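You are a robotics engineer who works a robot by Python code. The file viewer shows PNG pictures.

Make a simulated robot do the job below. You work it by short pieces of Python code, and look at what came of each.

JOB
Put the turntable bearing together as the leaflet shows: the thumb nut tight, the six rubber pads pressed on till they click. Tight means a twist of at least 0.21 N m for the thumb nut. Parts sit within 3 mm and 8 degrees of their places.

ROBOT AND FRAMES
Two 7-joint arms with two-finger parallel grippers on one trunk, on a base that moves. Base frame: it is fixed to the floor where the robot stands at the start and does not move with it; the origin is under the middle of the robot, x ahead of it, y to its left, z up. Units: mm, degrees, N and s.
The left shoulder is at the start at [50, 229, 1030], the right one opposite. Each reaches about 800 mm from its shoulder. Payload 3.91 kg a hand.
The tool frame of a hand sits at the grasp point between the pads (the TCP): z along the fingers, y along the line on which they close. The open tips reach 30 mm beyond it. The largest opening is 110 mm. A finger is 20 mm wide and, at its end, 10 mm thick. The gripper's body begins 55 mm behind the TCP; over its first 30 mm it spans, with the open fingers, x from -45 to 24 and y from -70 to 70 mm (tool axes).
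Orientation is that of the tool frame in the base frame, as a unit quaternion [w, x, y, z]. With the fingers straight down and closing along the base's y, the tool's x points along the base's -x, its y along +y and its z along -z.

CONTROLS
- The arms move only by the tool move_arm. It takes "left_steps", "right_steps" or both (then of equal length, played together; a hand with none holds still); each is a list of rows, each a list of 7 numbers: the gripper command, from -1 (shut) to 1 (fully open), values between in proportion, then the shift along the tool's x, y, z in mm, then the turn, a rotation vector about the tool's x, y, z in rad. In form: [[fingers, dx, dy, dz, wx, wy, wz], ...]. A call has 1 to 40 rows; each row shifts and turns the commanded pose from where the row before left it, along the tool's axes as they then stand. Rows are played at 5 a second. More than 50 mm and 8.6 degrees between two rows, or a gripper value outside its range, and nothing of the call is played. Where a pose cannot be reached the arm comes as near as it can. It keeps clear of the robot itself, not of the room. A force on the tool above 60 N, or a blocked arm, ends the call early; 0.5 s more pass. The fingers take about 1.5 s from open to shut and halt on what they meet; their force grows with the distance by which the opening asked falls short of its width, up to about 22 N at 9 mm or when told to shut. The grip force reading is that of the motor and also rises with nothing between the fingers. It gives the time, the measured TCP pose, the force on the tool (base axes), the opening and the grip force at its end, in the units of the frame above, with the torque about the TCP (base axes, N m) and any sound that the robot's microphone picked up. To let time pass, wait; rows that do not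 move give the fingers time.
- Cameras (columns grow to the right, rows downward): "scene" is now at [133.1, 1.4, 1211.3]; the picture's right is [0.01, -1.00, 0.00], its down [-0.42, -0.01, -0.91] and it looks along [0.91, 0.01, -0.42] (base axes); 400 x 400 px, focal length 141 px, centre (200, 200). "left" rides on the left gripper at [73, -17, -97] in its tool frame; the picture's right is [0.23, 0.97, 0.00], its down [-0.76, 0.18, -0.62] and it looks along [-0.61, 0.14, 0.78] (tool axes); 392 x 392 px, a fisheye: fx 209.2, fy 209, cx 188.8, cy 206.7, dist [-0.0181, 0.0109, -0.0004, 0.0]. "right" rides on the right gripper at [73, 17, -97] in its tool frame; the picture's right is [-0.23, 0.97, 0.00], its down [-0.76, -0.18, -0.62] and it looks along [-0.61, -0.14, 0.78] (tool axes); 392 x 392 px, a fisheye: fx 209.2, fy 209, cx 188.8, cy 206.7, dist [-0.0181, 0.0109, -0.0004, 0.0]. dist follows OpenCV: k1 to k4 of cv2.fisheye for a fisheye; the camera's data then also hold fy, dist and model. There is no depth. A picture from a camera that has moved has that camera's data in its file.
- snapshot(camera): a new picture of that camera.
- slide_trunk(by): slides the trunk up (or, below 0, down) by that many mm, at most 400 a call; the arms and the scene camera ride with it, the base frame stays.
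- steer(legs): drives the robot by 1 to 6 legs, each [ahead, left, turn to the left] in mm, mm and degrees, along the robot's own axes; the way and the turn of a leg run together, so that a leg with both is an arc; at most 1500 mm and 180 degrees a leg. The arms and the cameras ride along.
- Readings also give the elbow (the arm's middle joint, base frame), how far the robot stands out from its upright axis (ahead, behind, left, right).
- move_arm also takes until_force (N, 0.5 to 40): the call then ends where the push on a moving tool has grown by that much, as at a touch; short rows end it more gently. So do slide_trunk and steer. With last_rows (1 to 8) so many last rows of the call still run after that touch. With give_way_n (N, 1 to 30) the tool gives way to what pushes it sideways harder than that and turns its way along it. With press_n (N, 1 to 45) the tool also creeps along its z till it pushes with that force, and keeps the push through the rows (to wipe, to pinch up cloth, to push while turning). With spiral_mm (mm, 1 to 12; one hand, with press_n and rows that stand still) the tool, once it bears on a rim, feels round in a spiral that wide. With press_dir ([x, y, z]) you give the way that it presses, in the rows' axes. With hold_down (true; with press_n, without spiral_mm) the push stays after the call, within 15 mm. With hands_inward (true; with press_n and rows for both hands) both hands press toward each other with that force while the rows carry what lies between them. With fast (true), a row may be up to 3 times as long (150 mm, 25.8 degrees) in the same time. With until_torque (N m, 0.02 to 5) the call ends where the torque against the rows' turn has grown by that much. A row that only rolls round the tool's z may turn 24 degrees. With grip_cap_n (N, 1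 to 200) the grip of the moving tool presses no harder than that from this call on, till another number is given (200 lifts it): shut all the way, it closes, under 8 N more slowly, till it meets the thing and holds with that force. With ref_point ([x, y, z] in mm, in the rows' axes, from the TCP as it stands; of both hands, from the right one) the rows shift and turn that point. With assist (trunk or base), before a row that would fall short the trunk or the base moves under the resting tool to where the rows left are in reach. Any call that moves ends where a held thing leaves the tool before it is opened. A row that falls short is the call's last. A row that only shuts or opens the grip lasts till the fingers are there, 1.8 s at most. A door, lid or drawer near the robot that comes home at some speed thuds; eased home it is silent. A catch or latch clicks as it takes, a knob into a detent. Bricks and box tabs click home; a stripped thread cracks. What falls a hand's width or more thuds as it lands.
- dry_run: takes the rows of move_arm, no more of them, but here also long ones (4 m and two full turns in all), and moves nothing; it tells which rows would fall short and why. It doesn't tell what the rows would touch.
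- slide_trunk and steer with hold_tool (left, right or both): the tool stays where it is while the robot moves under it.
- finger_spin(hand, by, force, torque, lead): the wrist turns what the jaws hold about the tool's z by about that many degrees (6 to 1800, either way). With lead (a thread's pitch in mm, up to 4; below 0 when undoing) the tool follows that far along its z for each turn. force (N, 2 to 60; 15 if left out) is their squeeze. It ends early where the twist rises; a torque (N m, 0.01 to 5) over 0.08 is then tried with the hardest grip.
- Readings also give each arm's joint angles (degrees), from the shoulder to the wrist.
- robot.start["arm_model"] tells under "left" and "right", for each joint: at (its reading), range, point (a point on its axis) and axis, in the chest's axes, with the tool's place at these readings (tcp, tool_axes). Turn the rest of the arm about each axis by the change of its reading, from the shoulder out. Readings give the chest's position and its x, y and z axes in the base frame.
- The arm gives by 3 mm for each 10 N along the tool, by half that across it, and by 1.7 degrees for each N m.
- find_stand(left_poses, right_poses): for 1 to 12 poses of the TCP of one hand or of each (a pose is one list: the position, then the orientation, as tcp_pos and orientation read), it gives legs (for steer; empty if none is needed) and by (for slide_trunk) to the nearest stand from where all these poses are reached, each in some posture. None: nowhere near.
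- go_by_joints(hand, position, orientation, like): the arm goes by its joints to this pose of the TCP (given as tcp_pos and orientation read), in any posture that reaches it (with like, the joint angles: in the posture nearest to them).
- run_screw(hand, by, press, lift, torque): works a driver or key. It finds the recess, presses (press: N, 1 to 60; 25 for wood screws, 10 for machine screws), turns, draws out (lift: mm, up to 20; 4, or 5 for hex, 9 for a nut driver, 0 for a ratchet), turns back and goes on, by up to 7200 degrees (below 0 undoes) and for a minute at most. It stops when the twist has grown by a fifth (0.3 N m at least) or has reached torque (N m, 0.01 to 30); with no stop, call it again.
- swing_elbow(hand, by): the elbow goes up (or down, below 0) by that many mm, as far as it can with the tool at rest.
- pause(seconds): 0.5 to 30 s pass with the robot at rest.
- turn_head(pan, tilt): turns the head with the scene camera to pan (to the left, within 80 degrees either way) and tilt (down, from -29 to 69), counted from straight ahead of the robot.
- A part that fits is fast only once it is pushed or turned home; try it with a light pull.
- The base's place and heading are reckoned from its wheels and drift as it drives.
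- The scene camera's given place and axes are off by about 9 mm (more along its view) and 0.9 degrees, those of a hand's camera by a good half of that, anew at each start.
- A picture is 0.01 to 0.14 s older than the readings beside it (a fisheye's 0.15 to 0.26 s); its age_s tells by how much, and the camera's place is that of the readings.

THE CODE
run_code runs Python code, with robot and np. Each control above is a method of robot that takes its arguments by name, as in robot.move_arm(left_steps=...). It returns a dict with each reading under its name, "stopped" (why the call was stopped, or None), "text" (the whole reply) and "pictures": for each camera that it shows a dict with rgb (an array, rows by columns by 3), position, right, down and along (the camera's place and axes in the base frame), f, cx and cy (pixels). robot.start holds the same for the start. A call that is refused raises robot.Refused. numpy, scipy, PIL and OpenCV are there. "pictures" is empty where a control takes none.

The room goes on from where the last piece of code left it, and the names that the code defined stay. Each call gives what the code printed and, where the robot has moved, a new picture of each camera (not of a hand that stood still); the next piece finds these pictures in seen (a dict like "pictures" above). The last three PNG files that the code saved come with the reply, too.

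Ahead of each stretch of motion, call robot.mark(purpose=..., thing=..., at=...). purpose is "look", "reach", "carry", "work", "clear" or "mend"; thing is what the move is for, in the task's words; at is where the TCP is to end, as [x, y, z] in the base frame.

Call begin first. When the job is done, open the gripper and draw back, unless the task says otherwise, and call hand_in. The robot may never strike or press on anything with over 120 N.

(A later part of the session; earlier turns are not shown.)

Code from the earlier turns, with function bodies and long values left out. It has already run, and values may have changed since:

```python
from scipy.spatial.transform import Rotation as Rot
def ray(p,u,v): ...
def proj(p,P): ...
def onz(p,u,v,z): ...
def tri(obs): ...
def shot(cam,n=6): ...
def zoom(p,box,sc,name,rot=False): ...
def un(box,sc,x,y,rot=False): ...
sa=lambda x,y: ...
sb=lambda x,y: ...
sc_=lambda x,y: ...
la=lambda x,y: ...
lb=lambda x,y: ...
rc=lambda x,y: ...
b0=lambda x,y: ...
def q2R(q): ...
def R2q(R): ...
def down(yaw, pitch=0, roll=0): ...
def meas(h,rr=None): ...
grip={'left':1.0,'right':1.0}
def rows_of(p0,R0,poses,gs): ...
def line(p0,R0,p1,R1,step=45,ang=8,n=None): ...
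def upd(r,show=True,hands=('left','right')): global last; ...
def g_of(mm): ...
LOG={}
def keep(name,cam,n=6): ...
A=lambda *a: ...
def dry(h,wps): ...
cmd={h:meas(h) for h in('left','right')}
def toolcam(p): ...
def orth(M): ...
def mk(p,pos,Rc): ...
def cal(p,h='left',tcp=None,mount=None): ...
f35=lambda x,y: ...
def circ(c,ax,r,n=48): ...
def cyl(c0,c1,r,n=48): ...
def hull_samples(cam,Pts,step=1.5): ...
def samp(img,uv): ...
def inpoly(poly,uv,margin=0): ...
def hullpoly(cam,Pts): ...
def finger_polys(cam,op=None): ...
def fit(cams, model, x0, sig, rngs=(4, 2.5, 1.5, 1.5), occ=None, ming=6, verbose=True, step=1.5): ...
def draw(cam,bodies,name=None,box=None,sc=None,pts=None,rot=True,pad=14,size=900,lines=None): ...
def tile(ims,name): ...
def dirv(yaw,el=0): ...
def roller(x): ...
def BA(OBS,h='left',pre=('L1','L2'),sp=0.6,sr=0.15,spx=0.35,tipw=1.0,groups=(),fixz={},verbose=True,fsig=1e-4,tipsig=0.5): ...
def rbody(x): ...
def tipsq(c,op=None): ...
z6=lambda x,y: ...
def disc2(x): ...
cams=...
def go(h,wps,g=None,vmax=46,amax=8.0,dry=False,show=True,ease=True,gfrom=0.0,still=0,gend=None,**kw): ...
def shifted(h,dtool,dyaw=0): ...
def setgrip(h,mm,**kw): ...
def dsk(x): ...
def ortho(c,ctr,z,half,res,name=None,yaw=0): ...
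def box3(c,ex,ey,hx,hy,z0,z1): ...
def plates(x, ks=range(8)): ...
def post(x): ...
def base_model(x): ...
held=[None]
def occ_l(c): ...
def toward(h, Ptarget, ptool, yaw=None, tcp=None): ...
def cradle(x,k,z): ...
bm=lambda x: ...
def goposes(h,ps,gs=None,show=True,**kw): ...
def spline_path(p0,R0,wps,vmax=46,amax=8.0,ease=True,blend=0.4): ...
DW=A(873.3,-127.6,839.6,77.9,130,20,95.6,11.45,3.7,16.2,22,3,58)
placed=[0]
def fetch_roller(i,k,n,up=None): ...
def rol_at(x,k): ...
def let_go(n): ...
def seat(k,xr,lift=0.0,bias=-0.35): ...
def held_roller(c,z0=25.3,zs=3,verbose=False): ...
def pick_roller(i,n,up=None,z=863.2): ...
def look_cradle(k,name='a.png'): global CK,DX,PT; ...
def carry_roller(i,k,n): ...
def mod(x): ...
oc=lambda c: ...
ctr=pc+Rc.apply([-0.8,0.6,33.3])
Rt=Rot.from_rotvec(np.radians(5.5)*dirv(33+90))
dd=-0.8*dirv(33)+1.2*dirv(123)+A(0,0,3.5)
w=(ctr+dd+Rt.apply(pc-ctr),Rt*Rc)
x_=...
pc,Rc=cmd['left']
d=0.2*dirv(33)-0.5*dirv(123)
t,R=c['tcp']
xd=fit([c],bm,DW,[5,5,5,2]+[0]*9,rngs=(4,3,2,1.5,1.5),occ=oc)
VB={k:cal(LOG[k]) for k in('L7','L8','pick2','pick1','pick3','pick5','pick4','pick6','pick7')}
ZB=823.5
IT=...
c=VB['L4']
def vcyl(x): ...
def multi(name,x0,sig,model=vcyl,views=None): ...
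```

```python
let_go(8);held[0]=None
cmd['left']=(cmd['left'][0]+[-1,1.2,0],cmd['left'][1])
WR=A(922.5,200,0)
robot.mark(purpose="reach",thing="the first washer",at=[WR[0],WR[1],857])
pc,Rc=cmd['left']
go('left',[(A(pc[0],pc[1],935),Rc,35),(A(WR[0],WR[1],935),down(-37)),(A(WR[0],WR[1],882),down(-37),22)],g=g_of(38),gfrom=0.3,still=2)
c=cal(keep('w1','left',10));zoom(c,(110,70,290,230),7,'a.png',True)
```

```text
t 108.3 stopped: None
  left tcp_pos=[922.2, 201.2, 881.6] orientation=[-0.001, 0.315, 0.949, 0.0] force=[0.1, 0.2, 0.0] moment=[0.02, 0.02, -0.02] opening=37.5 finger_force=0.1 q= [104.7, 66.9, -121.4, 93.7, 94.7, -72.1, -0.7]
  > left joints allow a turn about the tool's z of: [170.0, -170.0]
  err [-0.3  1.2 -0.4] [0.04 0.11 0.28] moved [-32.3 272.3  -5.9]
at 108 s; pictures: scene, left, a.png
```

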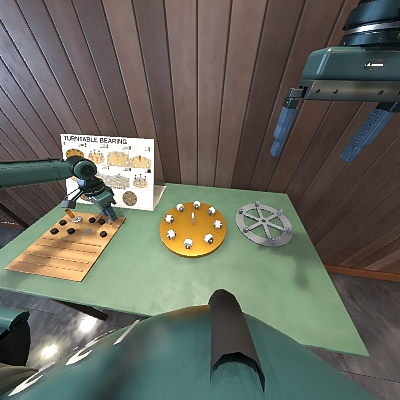

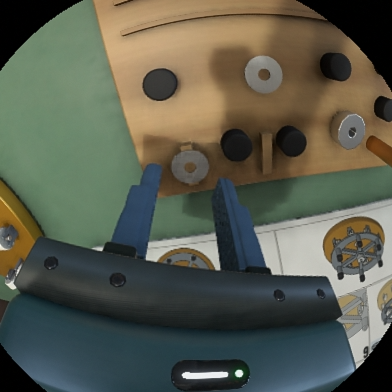

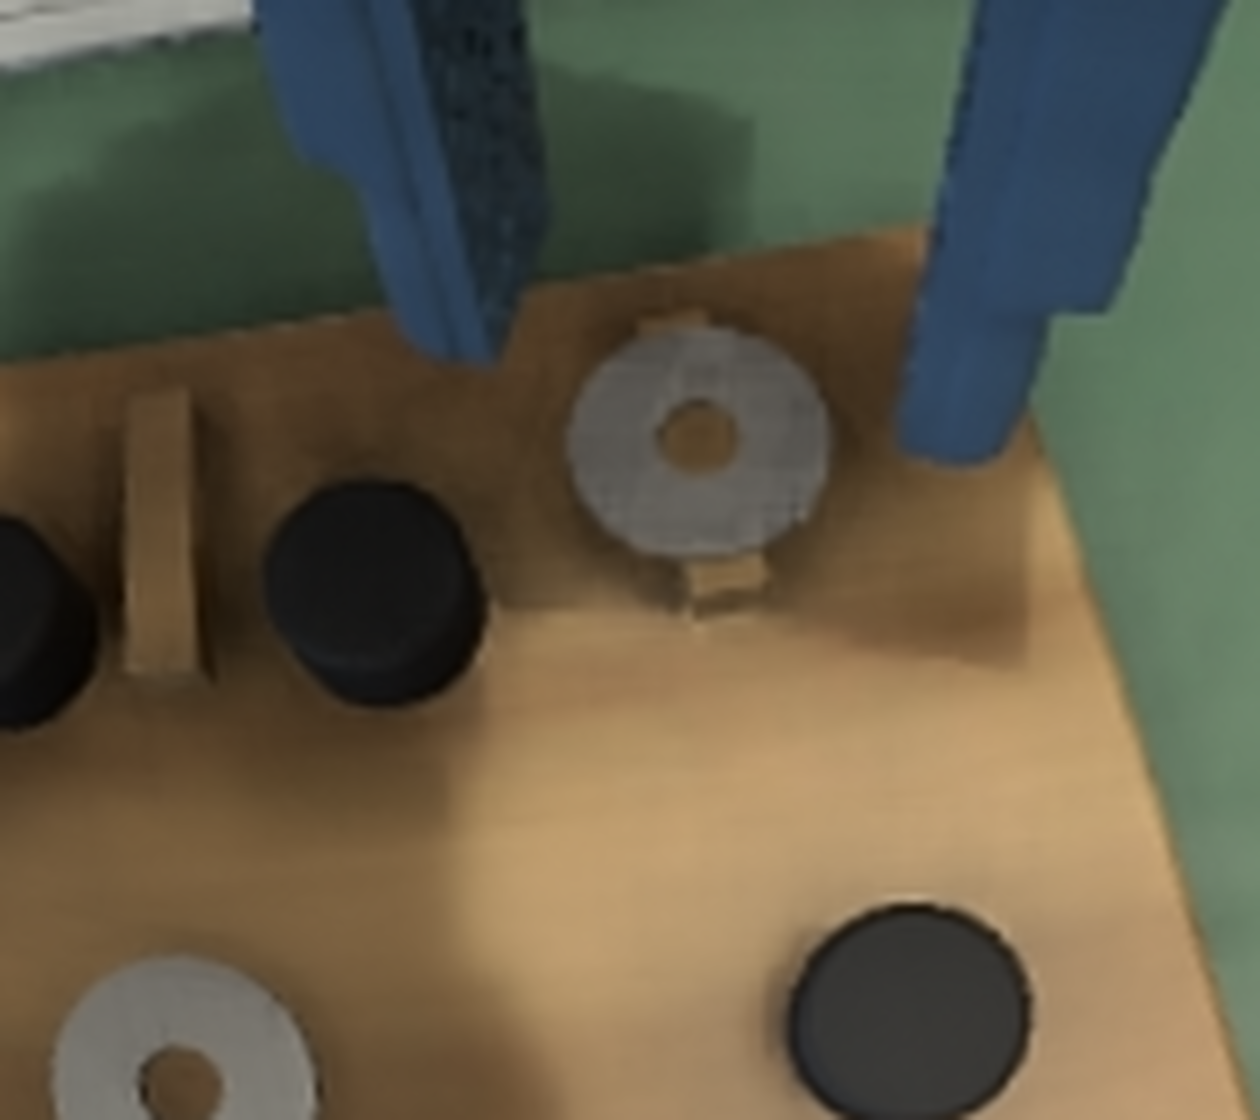

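```python
VB['w1']=c
def ring(x): return [(circ(x[:3],[0,0,1],x[3]),[]),(circ(x[:3],[0,0,1],x[4],24),[])]
for n,x0 in(('wf',[874.5,277,825,13.7,4.3]),('wr',[922.5,200,832,13.7,4.3])):
    x=fit([VB[k] for k in('w1','L7','pick2','pick3','L4')],ring,x0,[3,3,4,1,1],rngs=(4,3,2.5),occ=None)
    x=fit([c],ring,x,[3,3,0,1,1],rngs=(4,2,1.5),occ=finger_polys);IT[n]=x
    t,R=c['tcp'];print(n,R.inv().apply(x[:3]-t))
for n in('pA','pB','pC','pD'):
    x=fit([c],vcyl,IT[n],[4,4,4,0,0],rngs=(4,2,1.5),occ=finger_polys)
tile([draw(c,ring(IT['wf']),size=600),draw(c,ring(IT['wr']),size=600)],'a.png')
```

```text
fit [873.4  278.27 826.48  13.87   4.43] sd [0.06 0.04 0.08 0.03 0.06] n 429 med 0.28
fit [873.85 278.43 826.48  13.86   4.42] sd [0.05 0.05 0.   0.04 0.07] n 109 med 0.14
wf [84.83 33.02 55.26]
fit [919.48 203.92 834.44  14.05   4.27] sd [0.1  0.08 0.13 0.05 0.1 ] n 316 med 0.37
fit [919.77 204.15 834.44  13.98   4.4 ] sd [0.07 0.06 0.   0.05 0.09] n 102 med 0.16
wr [ 3.62  0.94 47.17]
fit [855.76 210.33 822.49  11.01  12.57] sd [0.05 0.09 0.44 0.   0.  ] n 75 med 0.13
fit [918.2  242.01 821.38  11.01  12.95] sd [0.25 0.07 0.55 0.   0.  ] n 71 med 0.12
fit [929.77 286.13 820.75  11.04  13.04] sd [0.32 0.23 0.58 0.   0.  ] n 68 med 0.12
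fit [878.78 339.9  820.87  11.07  12.87] sd [0.13 0.44 0.62 0.   0.  ] n 56 med 0.12
at 108 s; pictures: a.png
```

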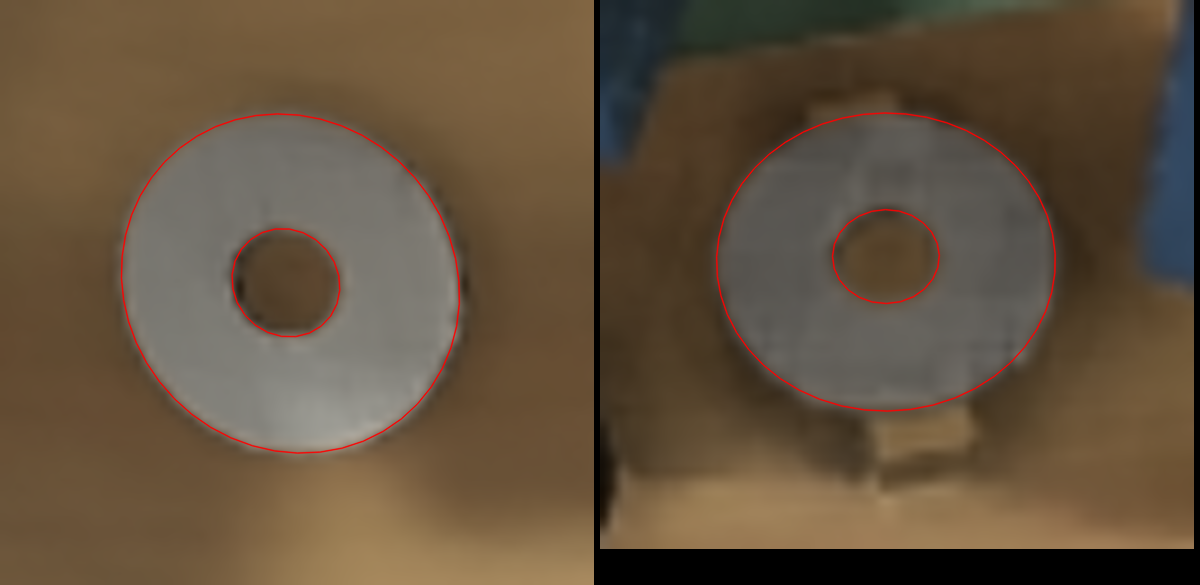

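```python
w=shifted('left',[3.6,0.4,21.5],-6)
go('left',[w],vmax=12,gend=g_of(18))
c=cal(keep('w1g','left',10));t,R=c['tcp']
x=fit([c],ring,[*(t+R.apply([0,0.6,25.5])),13.95,4.42],[3,3,4,0,0],rngs=(4,2,1.5),occ=finger_polys);print(R.inv().apply(x[:3]-t))
draw(c,ring(x),'a.png',box=(150,145,230,215),sc=11)
```

```text
t 109.8 stopped: None
  left tcp_pos=[919.4, 201.9, 860.8] orientation=[-0.002, 0.365, 0.931, 0.0] force=[0.2, -0.2, 0.1] moment=[-0.01, -0.01, -0.01] opening=26.1 finger_force=18.5 q= [101.8, 66.9, -121.6, 93.4, 93.6, -69.3, -6.7]
  > left joints allow a turn about the tool's z of: [160.0, -180.0]
  err [-0.41 -0.59  0.29] [0.08 0.21 0.18] moved [ -2.8   0.7 -20.8]
fit [918.99 202.14 836.89  13.95   4.42] sd [0.28 0.17 0.49 0.   0.  ] n 78 med 0.2
[ 0.37 -0.07 23.91]
at 110 s; pictures: scene, left, a.png
```

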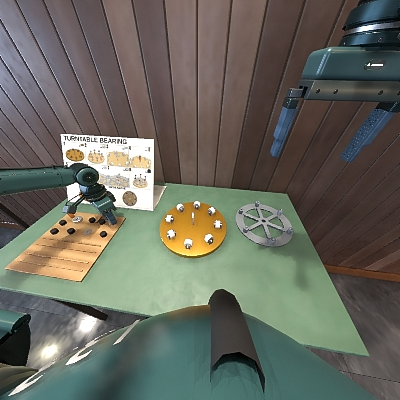

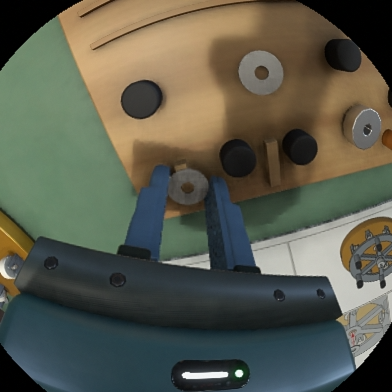

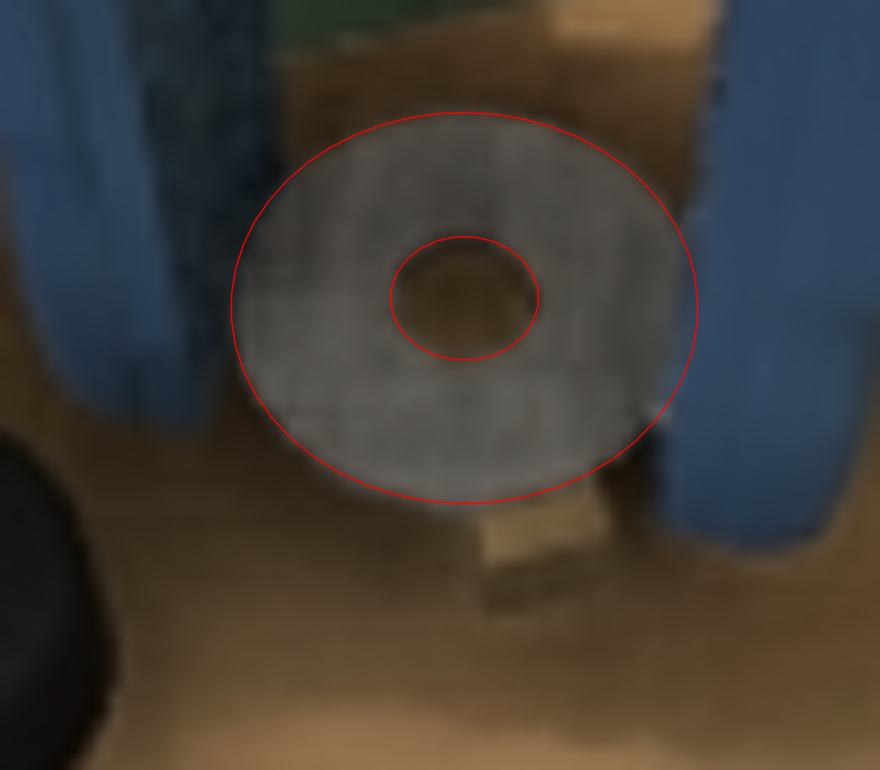

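```python
x=fit([c],ring,IT['wf'],[3,3,4,0,0],rngs=(4,2,1.5),occ=finger_polys);zf=R.inv().apply(x[:3]-t)[2];print('washer top by flat washer:',t[2]-(x[2]+7.96))
CP=A(873.6,-125.8,904)
robot.mark(purpose="carry",thing="the first washer onto the post",at=[CP[0],CP[1],868])
pc,Rc=cmd['left']
go('left',[(A(pc[0],pc[1],950),Rc,35),(A(CP[0],CP[1],975),down(-43)),(A(CP[0],CP[1],960),down(-43),15)],still=2)
c=cal(keep('w1h','left',10));zoom(c,(40,0,360,270),4,'a.png',True)
```

```text
fit [874.05 276.21 827.77  13.86   4.42] sd [0.05 0.08 0.27 0.   0.  ] n 127 med 0.13
washer top by flat washer: 25.06933220363362
t 112.8 stopped: None
  left tcp_pos=[873.7, -125.2, 959.4] orientation=[-0.002, 0.365, 0.931, 0.0] force=[-0.6, 0.2, -0.7] moment=[-0.03, -0.02, 0.02] opening=26.1 finger_force=18.6 q= [107.7, 23.2, -111.3, 93.1, 106.1, -75.7, 33.6]
  > left joints allow a turn about the tool's z of: [200.0, -150.0]
  err [ 0.1  0.6 -0.6] [0.08 0.21 0.18] moved [ -45.7 -327.1   98.6]
at 113 s; pictures: scene, left, a.png
```

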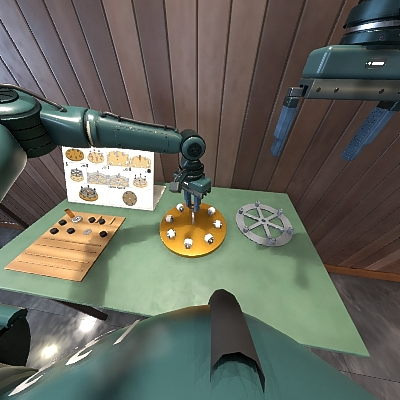

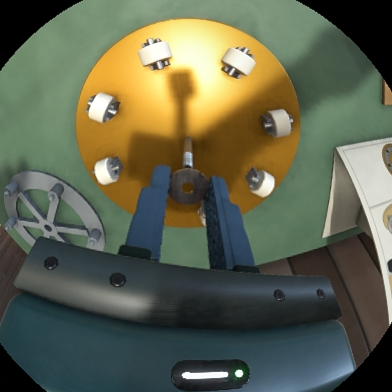

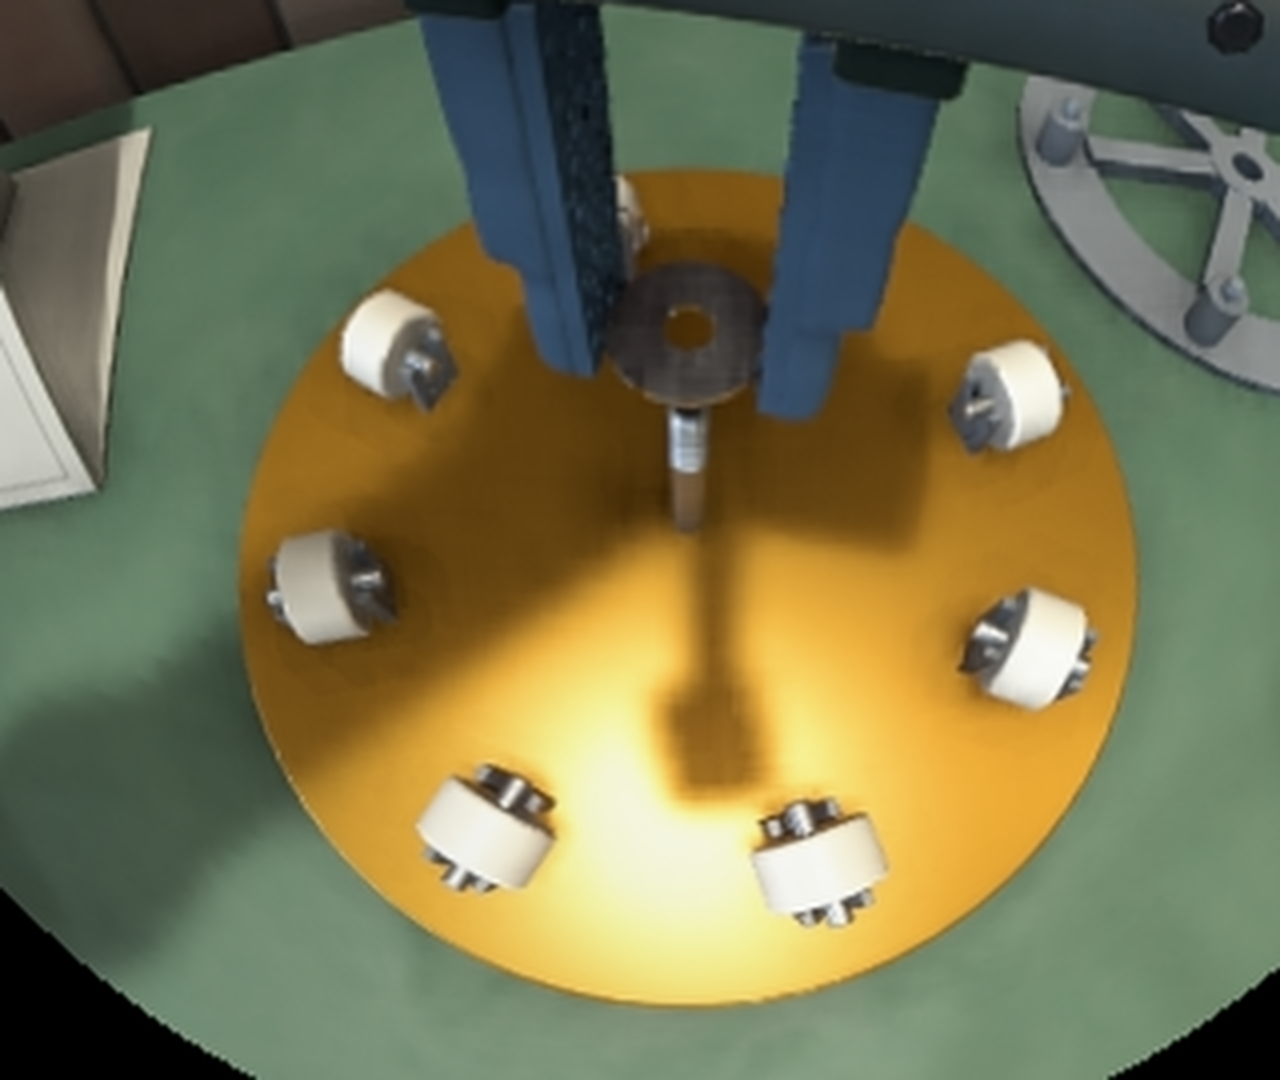

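```python
def tilt(bodies,c0,rx,ry):
    Rt=Rot.from_rotvec(np.radians([rx,ry,0]));f=lambda P:Rt.apply(P-c0)+c0
    return [(f(b),[f(o) for o in oc]) for b,oc in bodies]
def full(x,withpost=True,withrol=True):
    b=dsk([x[0],x[1],x[2],x[4],x[5]])
    if withrol: b=b+[rbody(rol_at(x,k))[0] for k in range(8)]
    if withpost: b=b+post(x)*1
    return tilt(b,x[:3],x[13],x[14])
def ringt(x): return tilt(ring(x),x[:3],x[5],x[6])
def post_top(x): return x[:3]+Rot.from_rotvec(np.radians([x[13],x[14],0])).apply([0,0,x[12]])
t,R=c['tcp']
xw=fit([c],ringt,[*(t+R.apply([0,0.3,25.2])),13.95,4.42,0,0],[3,3,1,0,0,3,3],rngs=(3,2,1.5,1.2),occ=finger_polys,step=1);print('washer',R.inv().apply(xw[:3]-t))
xw0=fit([c],ring,[*(t+R.apply([0,0.3,25.2])),13.95,4.42],[3,3,0,.3,.3],rngs=(3,2,1.5,1.2),occ=finger_polys,step=1);print('washer',R.inv().apply(xw0[:3]-t))
held[0]=[cyl([0,0,25],[0,0,27.5],14.3)]
DF=np.r_[DW,0,0]
for sig in([5,5,5,2]+[0]*11,[5,5,5,2]+[0]*9+[1,1]):
    x=fit([c],full,DF,sig,rngs=(4,3,2,1.5,1.5),occ=occ_l);print('post top',post_top(x),'in tool',R.inv().apply(post_top(x)-t))
xp=fit([c],post,x[:13],[2,2]+[0]*11,rngs=(2,1.5,1.5),occ=occ_l)
draw(c,full(x)+ringt(xw),'a.png',box=(60,5,320,240),sc=5)
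draw(c,full(x)+ringt(xw),'b.png',box=(155,130,225,215),sc=11)
```

```text
fit [ 873.48 -124.87  934.46   13.95    4.42   -3.4    -2.18] sd [0.45 0.27 0.84 0.   0.   1.17 0.94] n 119 med 0.22
washer [ 0.29  0.13 24.94]
fit [ 873.66 -125.12  934.2    14.47    3.92] sd [0.07 0.07 0.   0.05 0.08] n 111 med 0.16
washer [-0.01  0.07 25.2 ]
fit [ 875.24 -126.3   836.1    78.    130.     20.     95.6    11.45    3.7    16.2    22.      4.     66.      0.      0.  ] sd [0.04 0.04 0.07 0.03 0.   0.   0.   0.   0.   0.   0.   0.   0.   0.   0.  ] n 697 med 0.31
post top [ 875.24 -126.3   902.1 ] in tool [-2.09  0.32 57.3 ]
fit [ 875.2  -126.18  836.14   77.98  130.     20.     95.6    11.45    3.7    16.2    22.      4.     66.     -0.31   -0.2 ] sd [0.04 0.05 0.07 0.03 0.   0.   0.   0.   0.   0.   0.   0.   0.   0.05 0.06] n 704 med 0.28
post top [ 874.97 -125.82  902.14] in tool [-1.57  0.49 57.25]
fit [ 875.43 -126.39  836.14   77.98  130.     20.     95.6    11.45    3.7    16.2    22.      4.     66.  ] sd [0.36 0.21 0.   0.   0.   0.   0.   0.   0.   0.   0.   0.   0.  ] n 44 med 0.25
at 113 s; pictures: a.png, b.png
```

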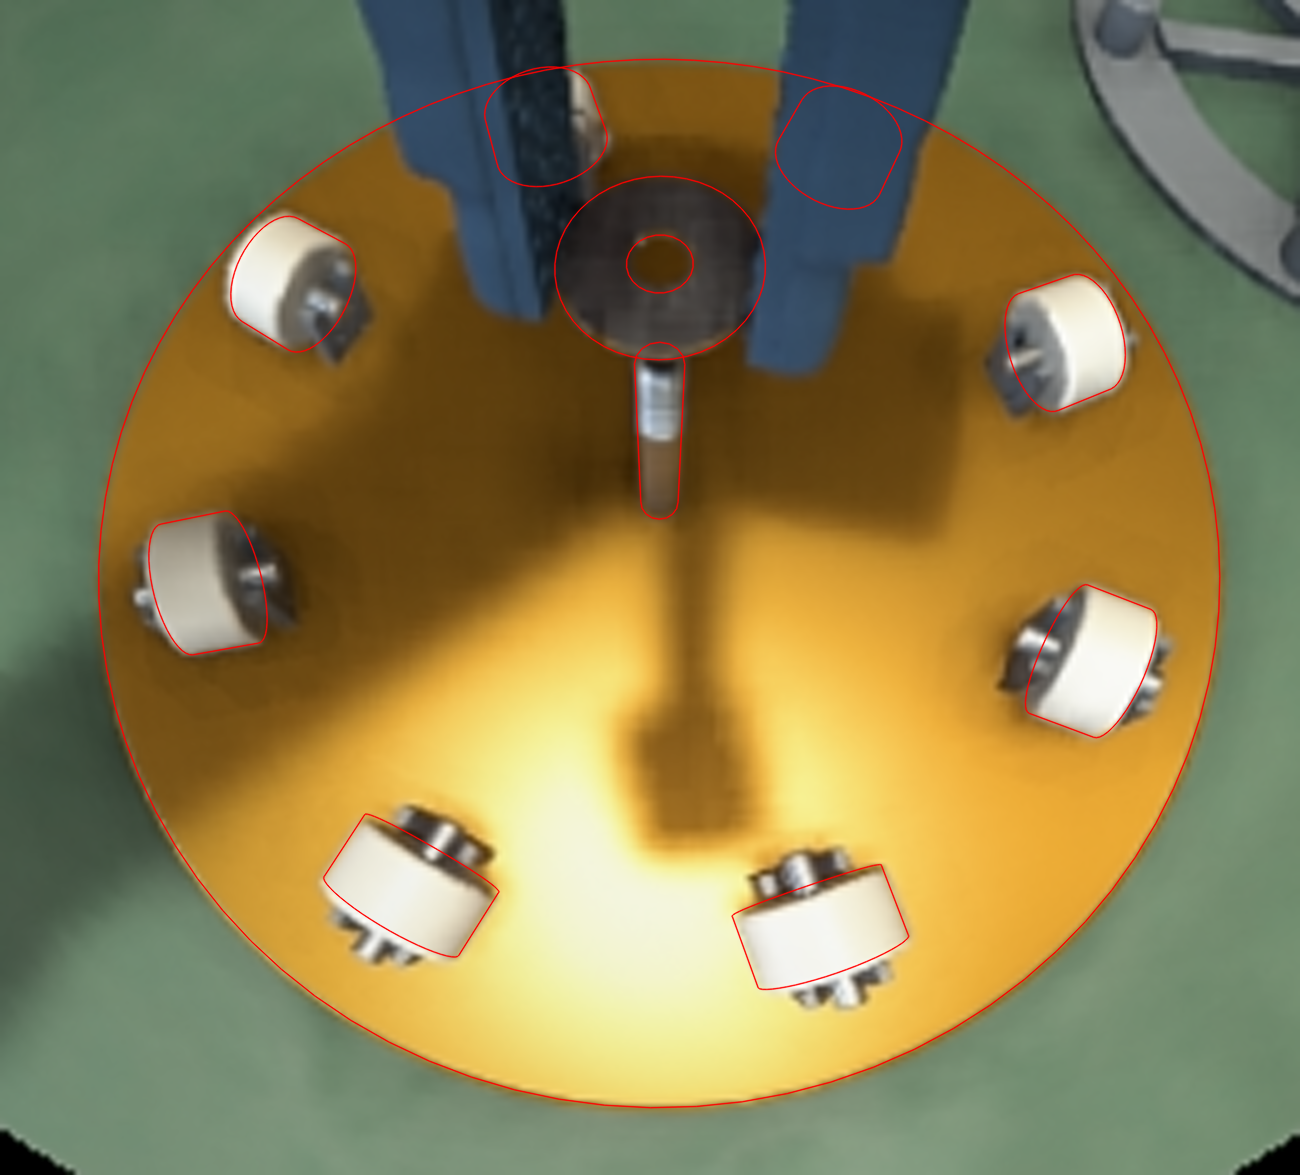

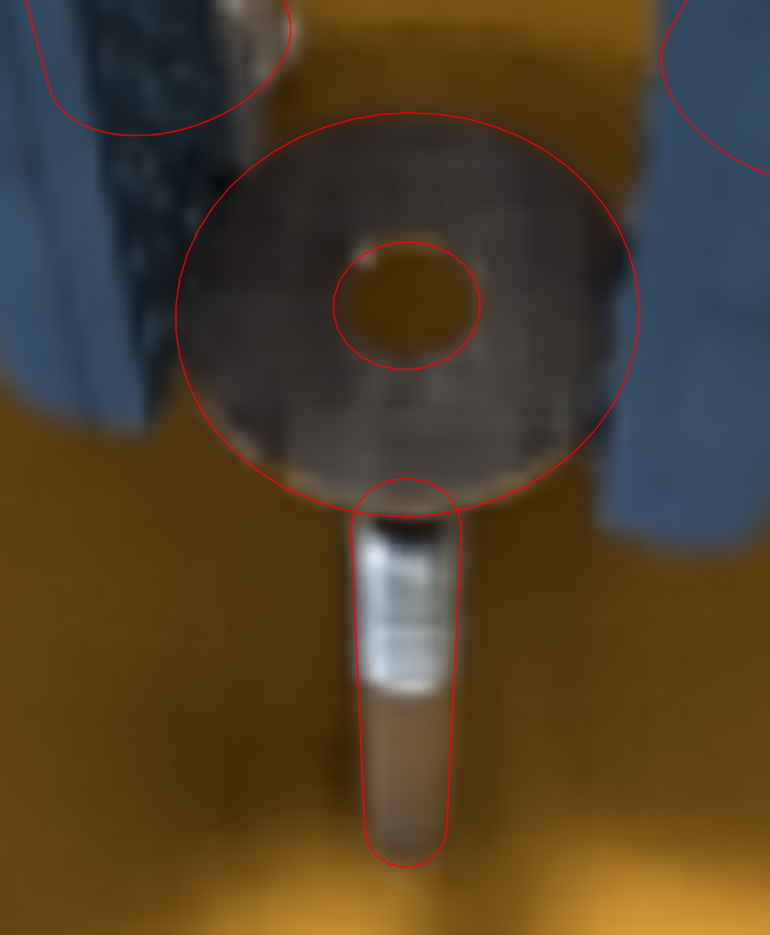

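```python
w=shifted('left',[-1.4,0.3,27.0])
go('left',[w],vmax=14,still=2)
c=cal(keep('w1n','left',12));t,R=c['tcp']
def washer(x): return [(cyl(x[:3]+[0,0,x[5]/2],x[:3]-[0,0,x[5]/2],x[3]),[])]
xw=fit([c],washer,[*(t+R.apply([0,0.3,26.1])),14,4.4,2],[3,3,0,.3,0,0],rngs=(3,2,1.5,1.2),occ=finger_polys,step=1);print('washer',R.inv().apply(xw[:3]-t))
x=fit([c],full,DF,[5,5,5,2]+[0]*9+[.3,.3],rngs=(4,3,2,1.5,1.5),occ=occ_l);print('post top',post_top(x),'in tool',R.inv().apply(post_top(x)-t))
draw(c,full(x)+washer(xw),'b.png',box=(160,150,220,215),sc=14,lines=[circ(xw[:3]+[0,0,1],[0,0,1],4.45),circ(post_top(x),[0,0,1],3.3)])
zoom(c,(160,150,220,215),14,'a.png',True)
```

```text
t 113.9 stopped: None
  left tcp_pos=[875.2, -126.5, 933.7] orientation=[-0.002, 0.365, 0.931, 0.0] force=[0.2, 0.2, 0.0] moment=[-0.01, -0.04, 0.02] opening=26.1 finger_force=18.5 q= [104.8, 22.7, -112.4, 92.6, 103.6, -73.5, 33.9]
  > left joints allow a turn about the tool's z of: [200.0, -150.0]
  err [ 0.47 -0.01  0.71] [0.08 0.21 0.18] moved [  1.5  -1.3 -25.7]
fit [ 875.71 -126.53  907.6    14.01    4.4     2.  ] sd [0.09 0.09 0.   0.06 0.   0.  ] n 78 med 0.15
washer [-0.49  0.36 26.1 ]
fit [ 875.01 -127.07  838.02   78.    130.     20.     95.6    11.45    3.7    16.2    22.      4.     66.     -0.24   -0.28] sd [0.04 0.04 0.06 0.03 0.   0.   0.   0.   0.   0.   0.   0.   0.   0.04 0.05] n 785 med 0.35
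post top [ 874.69 -126.79  904.02] in tool [ 0.06 -0.51 29.68]
at 114 s; pictures: scene, left, b.png, a.png
```

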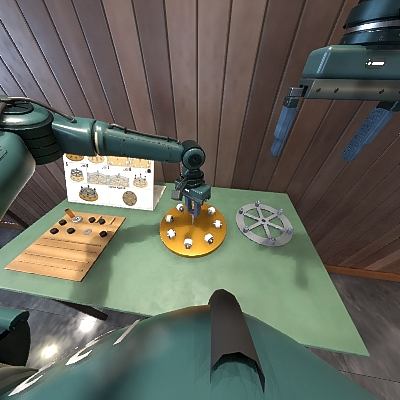

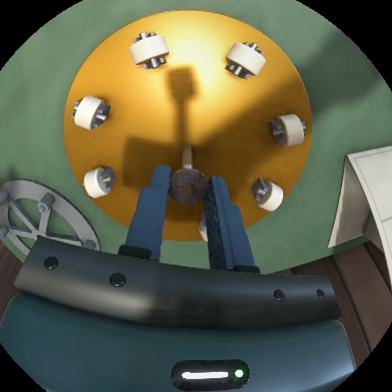

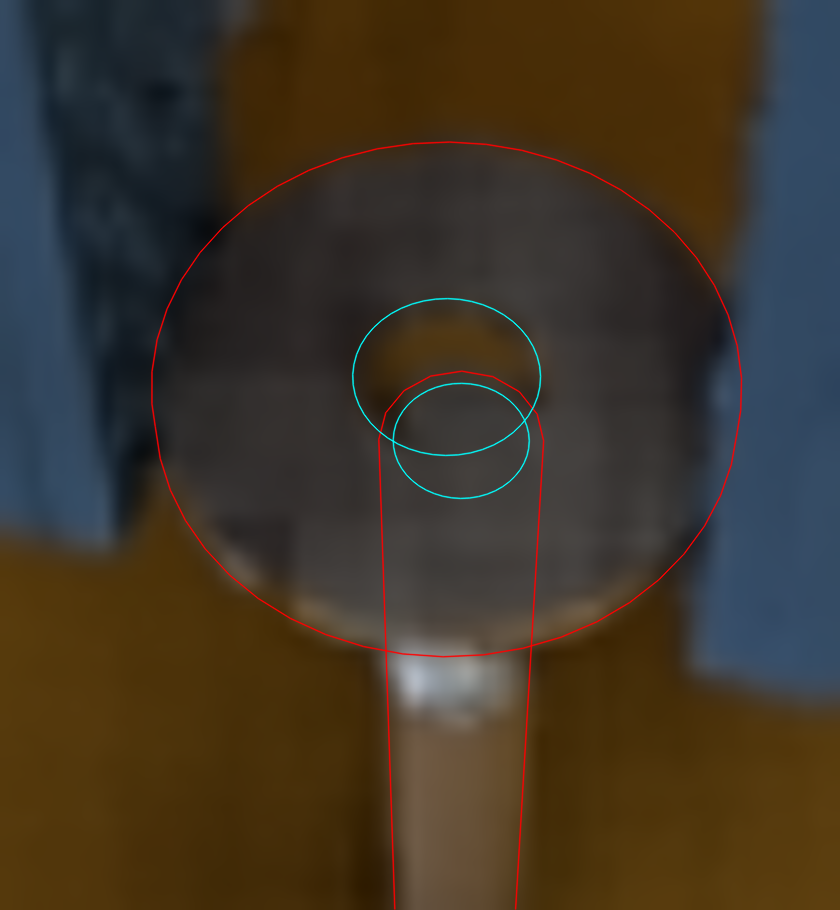

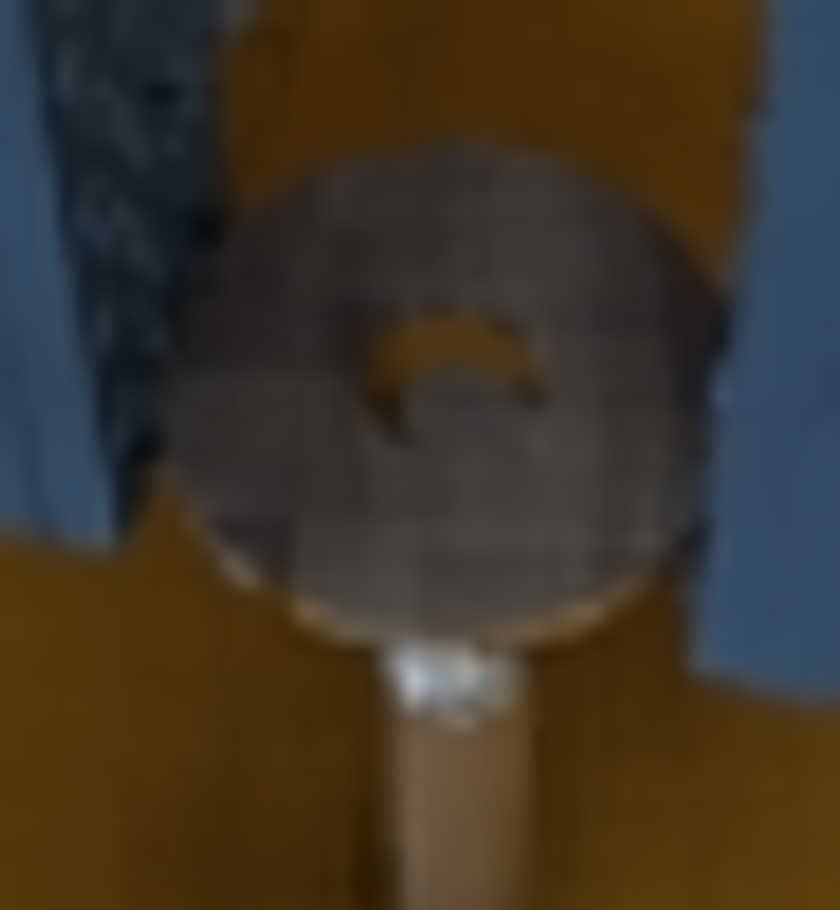

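```python
pc,Rc=cmd['left'];d=meas('left')[1].apply([0.1,-0.6,0])
goposes('left',[(pc+d+[0,0,-z],Rc) for z in(0.7,2,3.3,4.6,6,8,10.5,13)],until_force=3)
c=cal(keep('w1i','left',8));zoom(c,(160,150,220,215),12,'a.png',True)
```

```text
t 115.9 stopped: None
  left tcp_pos=[874.2, -127.4, 921.5] orientation=[-0.001, 0.365, 0.931, 0.001] force=[-0.3, -1.0, -0.3] moment=[-0.02, 0.02, -0.01] opening=25.2 finger_force=16.7 q= [103.4, 22.4, -112.9, 92.5, 102.3, -72.4, 34.4]
  > left joints allow a turn about the tool's z of: [200.0, -140.0]
  err [-0.05 -0.54  1.5 ] [0.15 0.06 0.18] moved [ -1.   -0.9 -12.2]
at 116 s; pictures: scene, left, a.png
```

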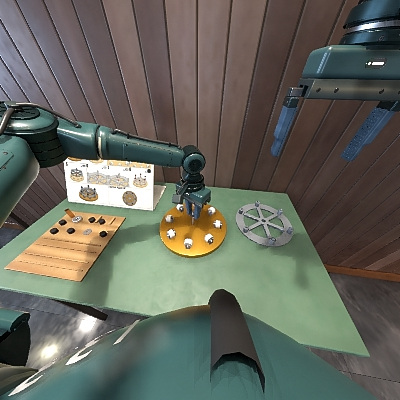

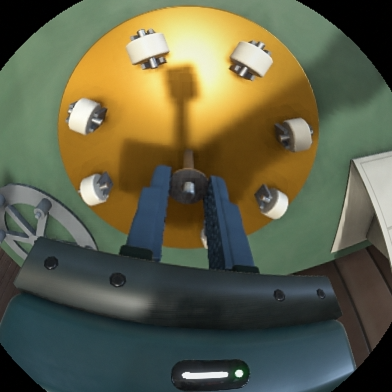

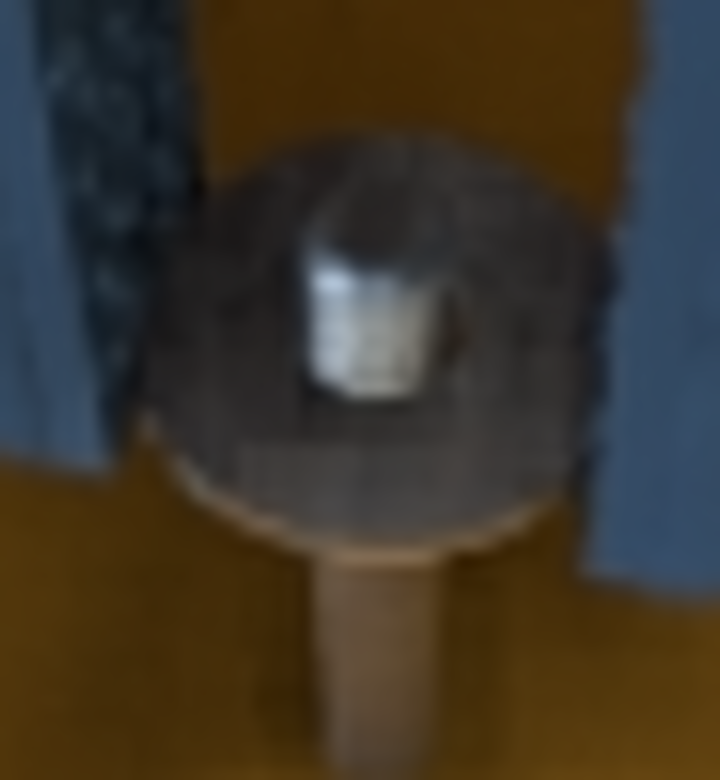

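```python
pc,Rc=cmd['left']
goposes('left',[(pc+[0,0,-z],Rc) for z in(4,9,14,19,24,29,34,39,43.5,47,49.3,50.5)],until_force=5)
c=cal(keep('w1d','left',8));t,R=c['tcp']
x=fit([c],full,DF,[5,5,5,2]+[0]*9+[.3,.3],rngs=(4,3,2,1.5,1.5),occ=occ_l);print('disc centre in tool',R.inv().apply(x[:3]-t))
zoom(c,(140,140,240,260),7,'a.png',True)
```

```text
t 117.3 stopped: stopped in row 5 (left hand): the force on the tool changed by as much as was asked; the commanded pose now lies on the row's line, as far along as the tool got
  left tcp_pos=[873.4, -125.8, 909.4] orientation=[-0.002, 0.365, 0.931, 0.0] force=[-0.1, 0.3, 0.1] moment=[0.0, 0.02, -0.04] opening=25.2 finger_force=16.4 q= [103.2, 22.0, -114.4, 92.3, 102.2, -70.8, 34.4]
  > left joints allow a turn about the tool's z of: [200.0, -140.0]
  > stopped in row 5 (left hand): the force on the tool changed by as much as was asked; the commanded pose now lies on the row's line, as far along as the tool got
  err [-0.85  1.06 39.9 ] [0.08 0.21 0.18] moved [ -0.8   1.6 -12.1]
fit [ 873.81 -125.75  838.88   78.07  130.     20.     95.6    11.45    3.7    16.2    22.      4.     66.     -0.31   -0.27] sd [0.03 0.04 0.05 0.02 0.   0.   0.   0.   0.   0.   0.   0.   0.   0.03 0.04] n 840 med 0.34
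disc centre in tool [-0.53  0.42 70.52]
at 117 s; pictures: scene, left, a.png
```

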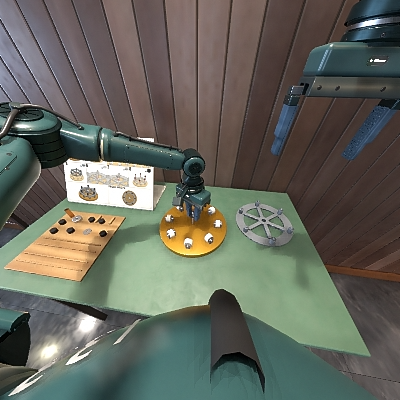

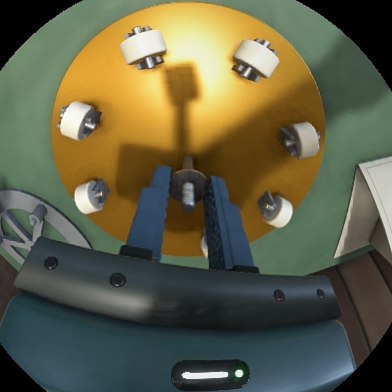

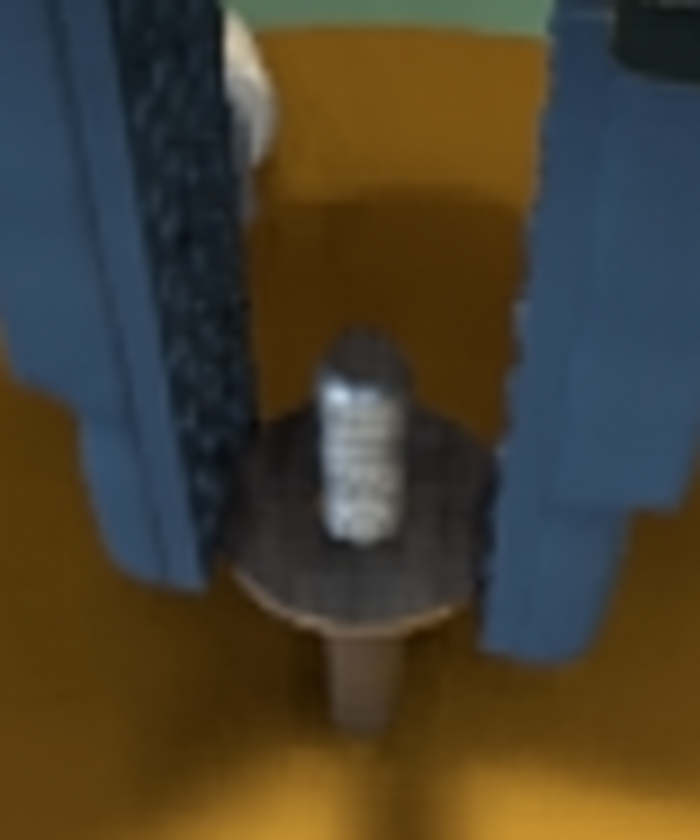

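```python
pc,Rc=cmd['left']
goposes('left',[(pc+[0,0,-z],Rc) for z in(1.5,3.5,6,9.5,13.5,18,22.5,27,31,34.5,37,38.5)],until_force=7)
c=cal(keep('w1d','left',8));t,R=c['tcp']
x=fit([c],full,DF,[5,5,5,2]+[0]*9+[.3,.3],rngs=(4,3,2,1.5,1.5),occ=occ_l);print('disc centre in tool',R.inv().apply(x[:3]-t))
zoom(c,(140,140,240,260),7,'a.png',True)
```

```text
t 120.0 stopped: None
  left tcp_pos=[873.5, -127.2, 872.1] orientation=[-0.001, 0.365, 0.931, 0.0] force=[0.4, 1.9, 1.2] moment=[0.01, 0.04, -0.03] opening=25.2 finger_force=16.5 q= [99.1, 21.2, -115.8, 91.1, 98.8, -67.7, 35.0]
  > left joints allow a turn about the tool's z of: [200.0, -150.0]
  err [ 0.1 -1.4  1.2] [-0.04 -0.11  0.  ] moved [  0.1  -1.4 -37.3]
fit [ 874.12 -126.82  838.38   78.03  130.     20.     95.6    11.45    3.7    16.2    22.      4.     66.     -0.14   -0.14] sd [0.03 0.03 0.05 0.02 0.   0.   0.   0.   0.   0.   0.   0.   0.   0.03 0.04] n 809 med 0.38
disc centre in tool [-0.26  0.73 33.72]
at 120 s; pictures: scene, left, a.png
```

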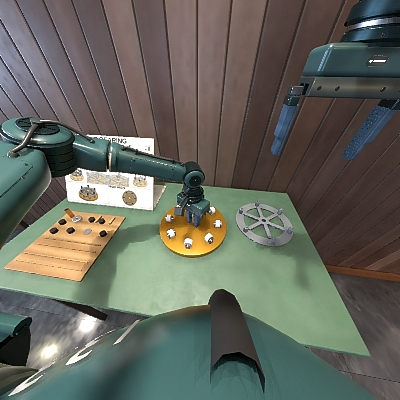

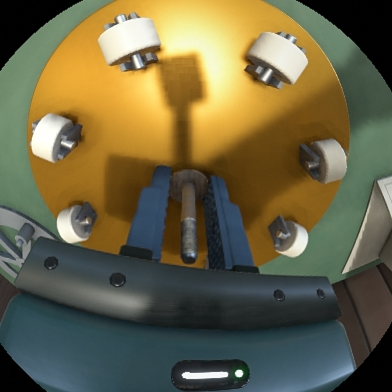

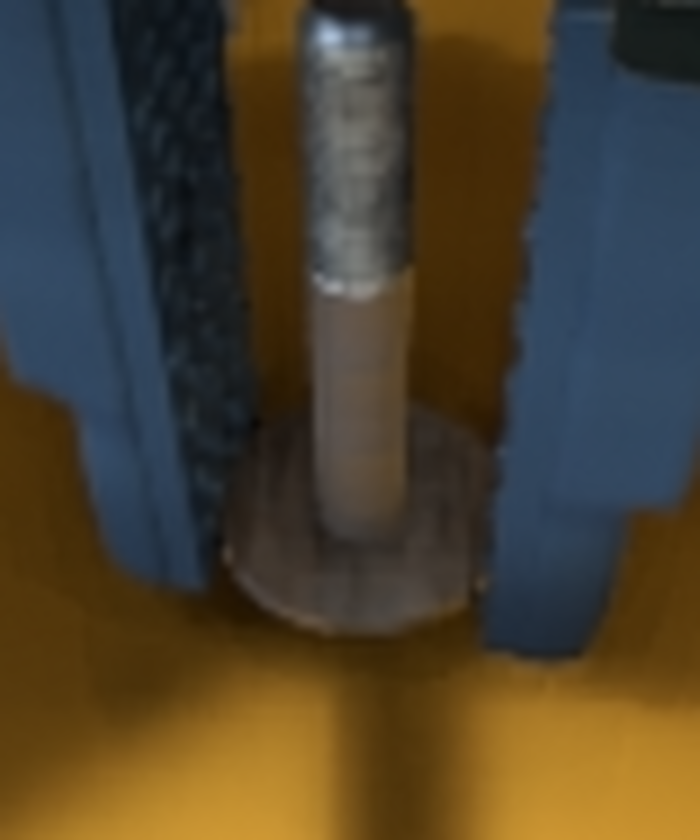

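```python
pc,Rc=cmd['left'];w=(pc+[0,0,-1.8],Rc)
goposes('left',[w,w],gs=[grip['left'],g_of(38)],show=False);held[0]=None
robot.mark(purpose="clear",thing="the first washer",at=[873.5,-126,955])
go('left',[(A(pc[0],pc[1],950),Rc)],vmax=32,show=False)
c=cal(keep('w1r','left',6));zoom(c,(140,110,240,230),7,'b.png',True)
SL=A(958.5,378.5,0)
robot.mark(purpose="reach",thing="the sleeve",at=[SL[0],SL[1],877])
go('left',[(A(SL[0],SL[1],945),down(-43)),(A(SL[0],SL[1],908),down(-43),20)],g=g_of(34),still=2)
c=cal(keep('sl','left',10));t,R=c['tcp']
xs=fit([c],vcyl,[*SL[:2],824.3,8,42],[4,4,0,1,4],rngs=(6,4,2,1.5),occ=finger_polys,step=1);print(R.inv().apply(xs[:3]-t))
draw(c,vcyl(xs),'a.png',box=(90,40,290,230),sc=6)
```

```text
t 125.6 stopped: None
  left tcp_pos=[960.6, 377.5, 909.1] orientation=[-0.001, 0.366, 0.931, 0.0] force=[0.2, 0.9, 0.1] moment=[-0.02, -0.03, 0.01] opening=34.1 finger_force=0.1 q= [104.8, 70.1, -120.5, 62.0, 102.3, -78.0, -42.0]
  > left joints allow a turn about the tool's z of: [130.0, -210.0]
  err [ 2.1 -1.   1.1] [0.04 0.11 0.08] moved [ 85.6 503.9 -40. ]
fit [957.86 378.69 824.3    7.74  42.56] sd [0.14 0.1  0.   0.07 0.41] n 107 med 0.13
[ 2.66 -0.93 84.81]
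at 126 s; pictures: scene, left, b.png, a.png
```

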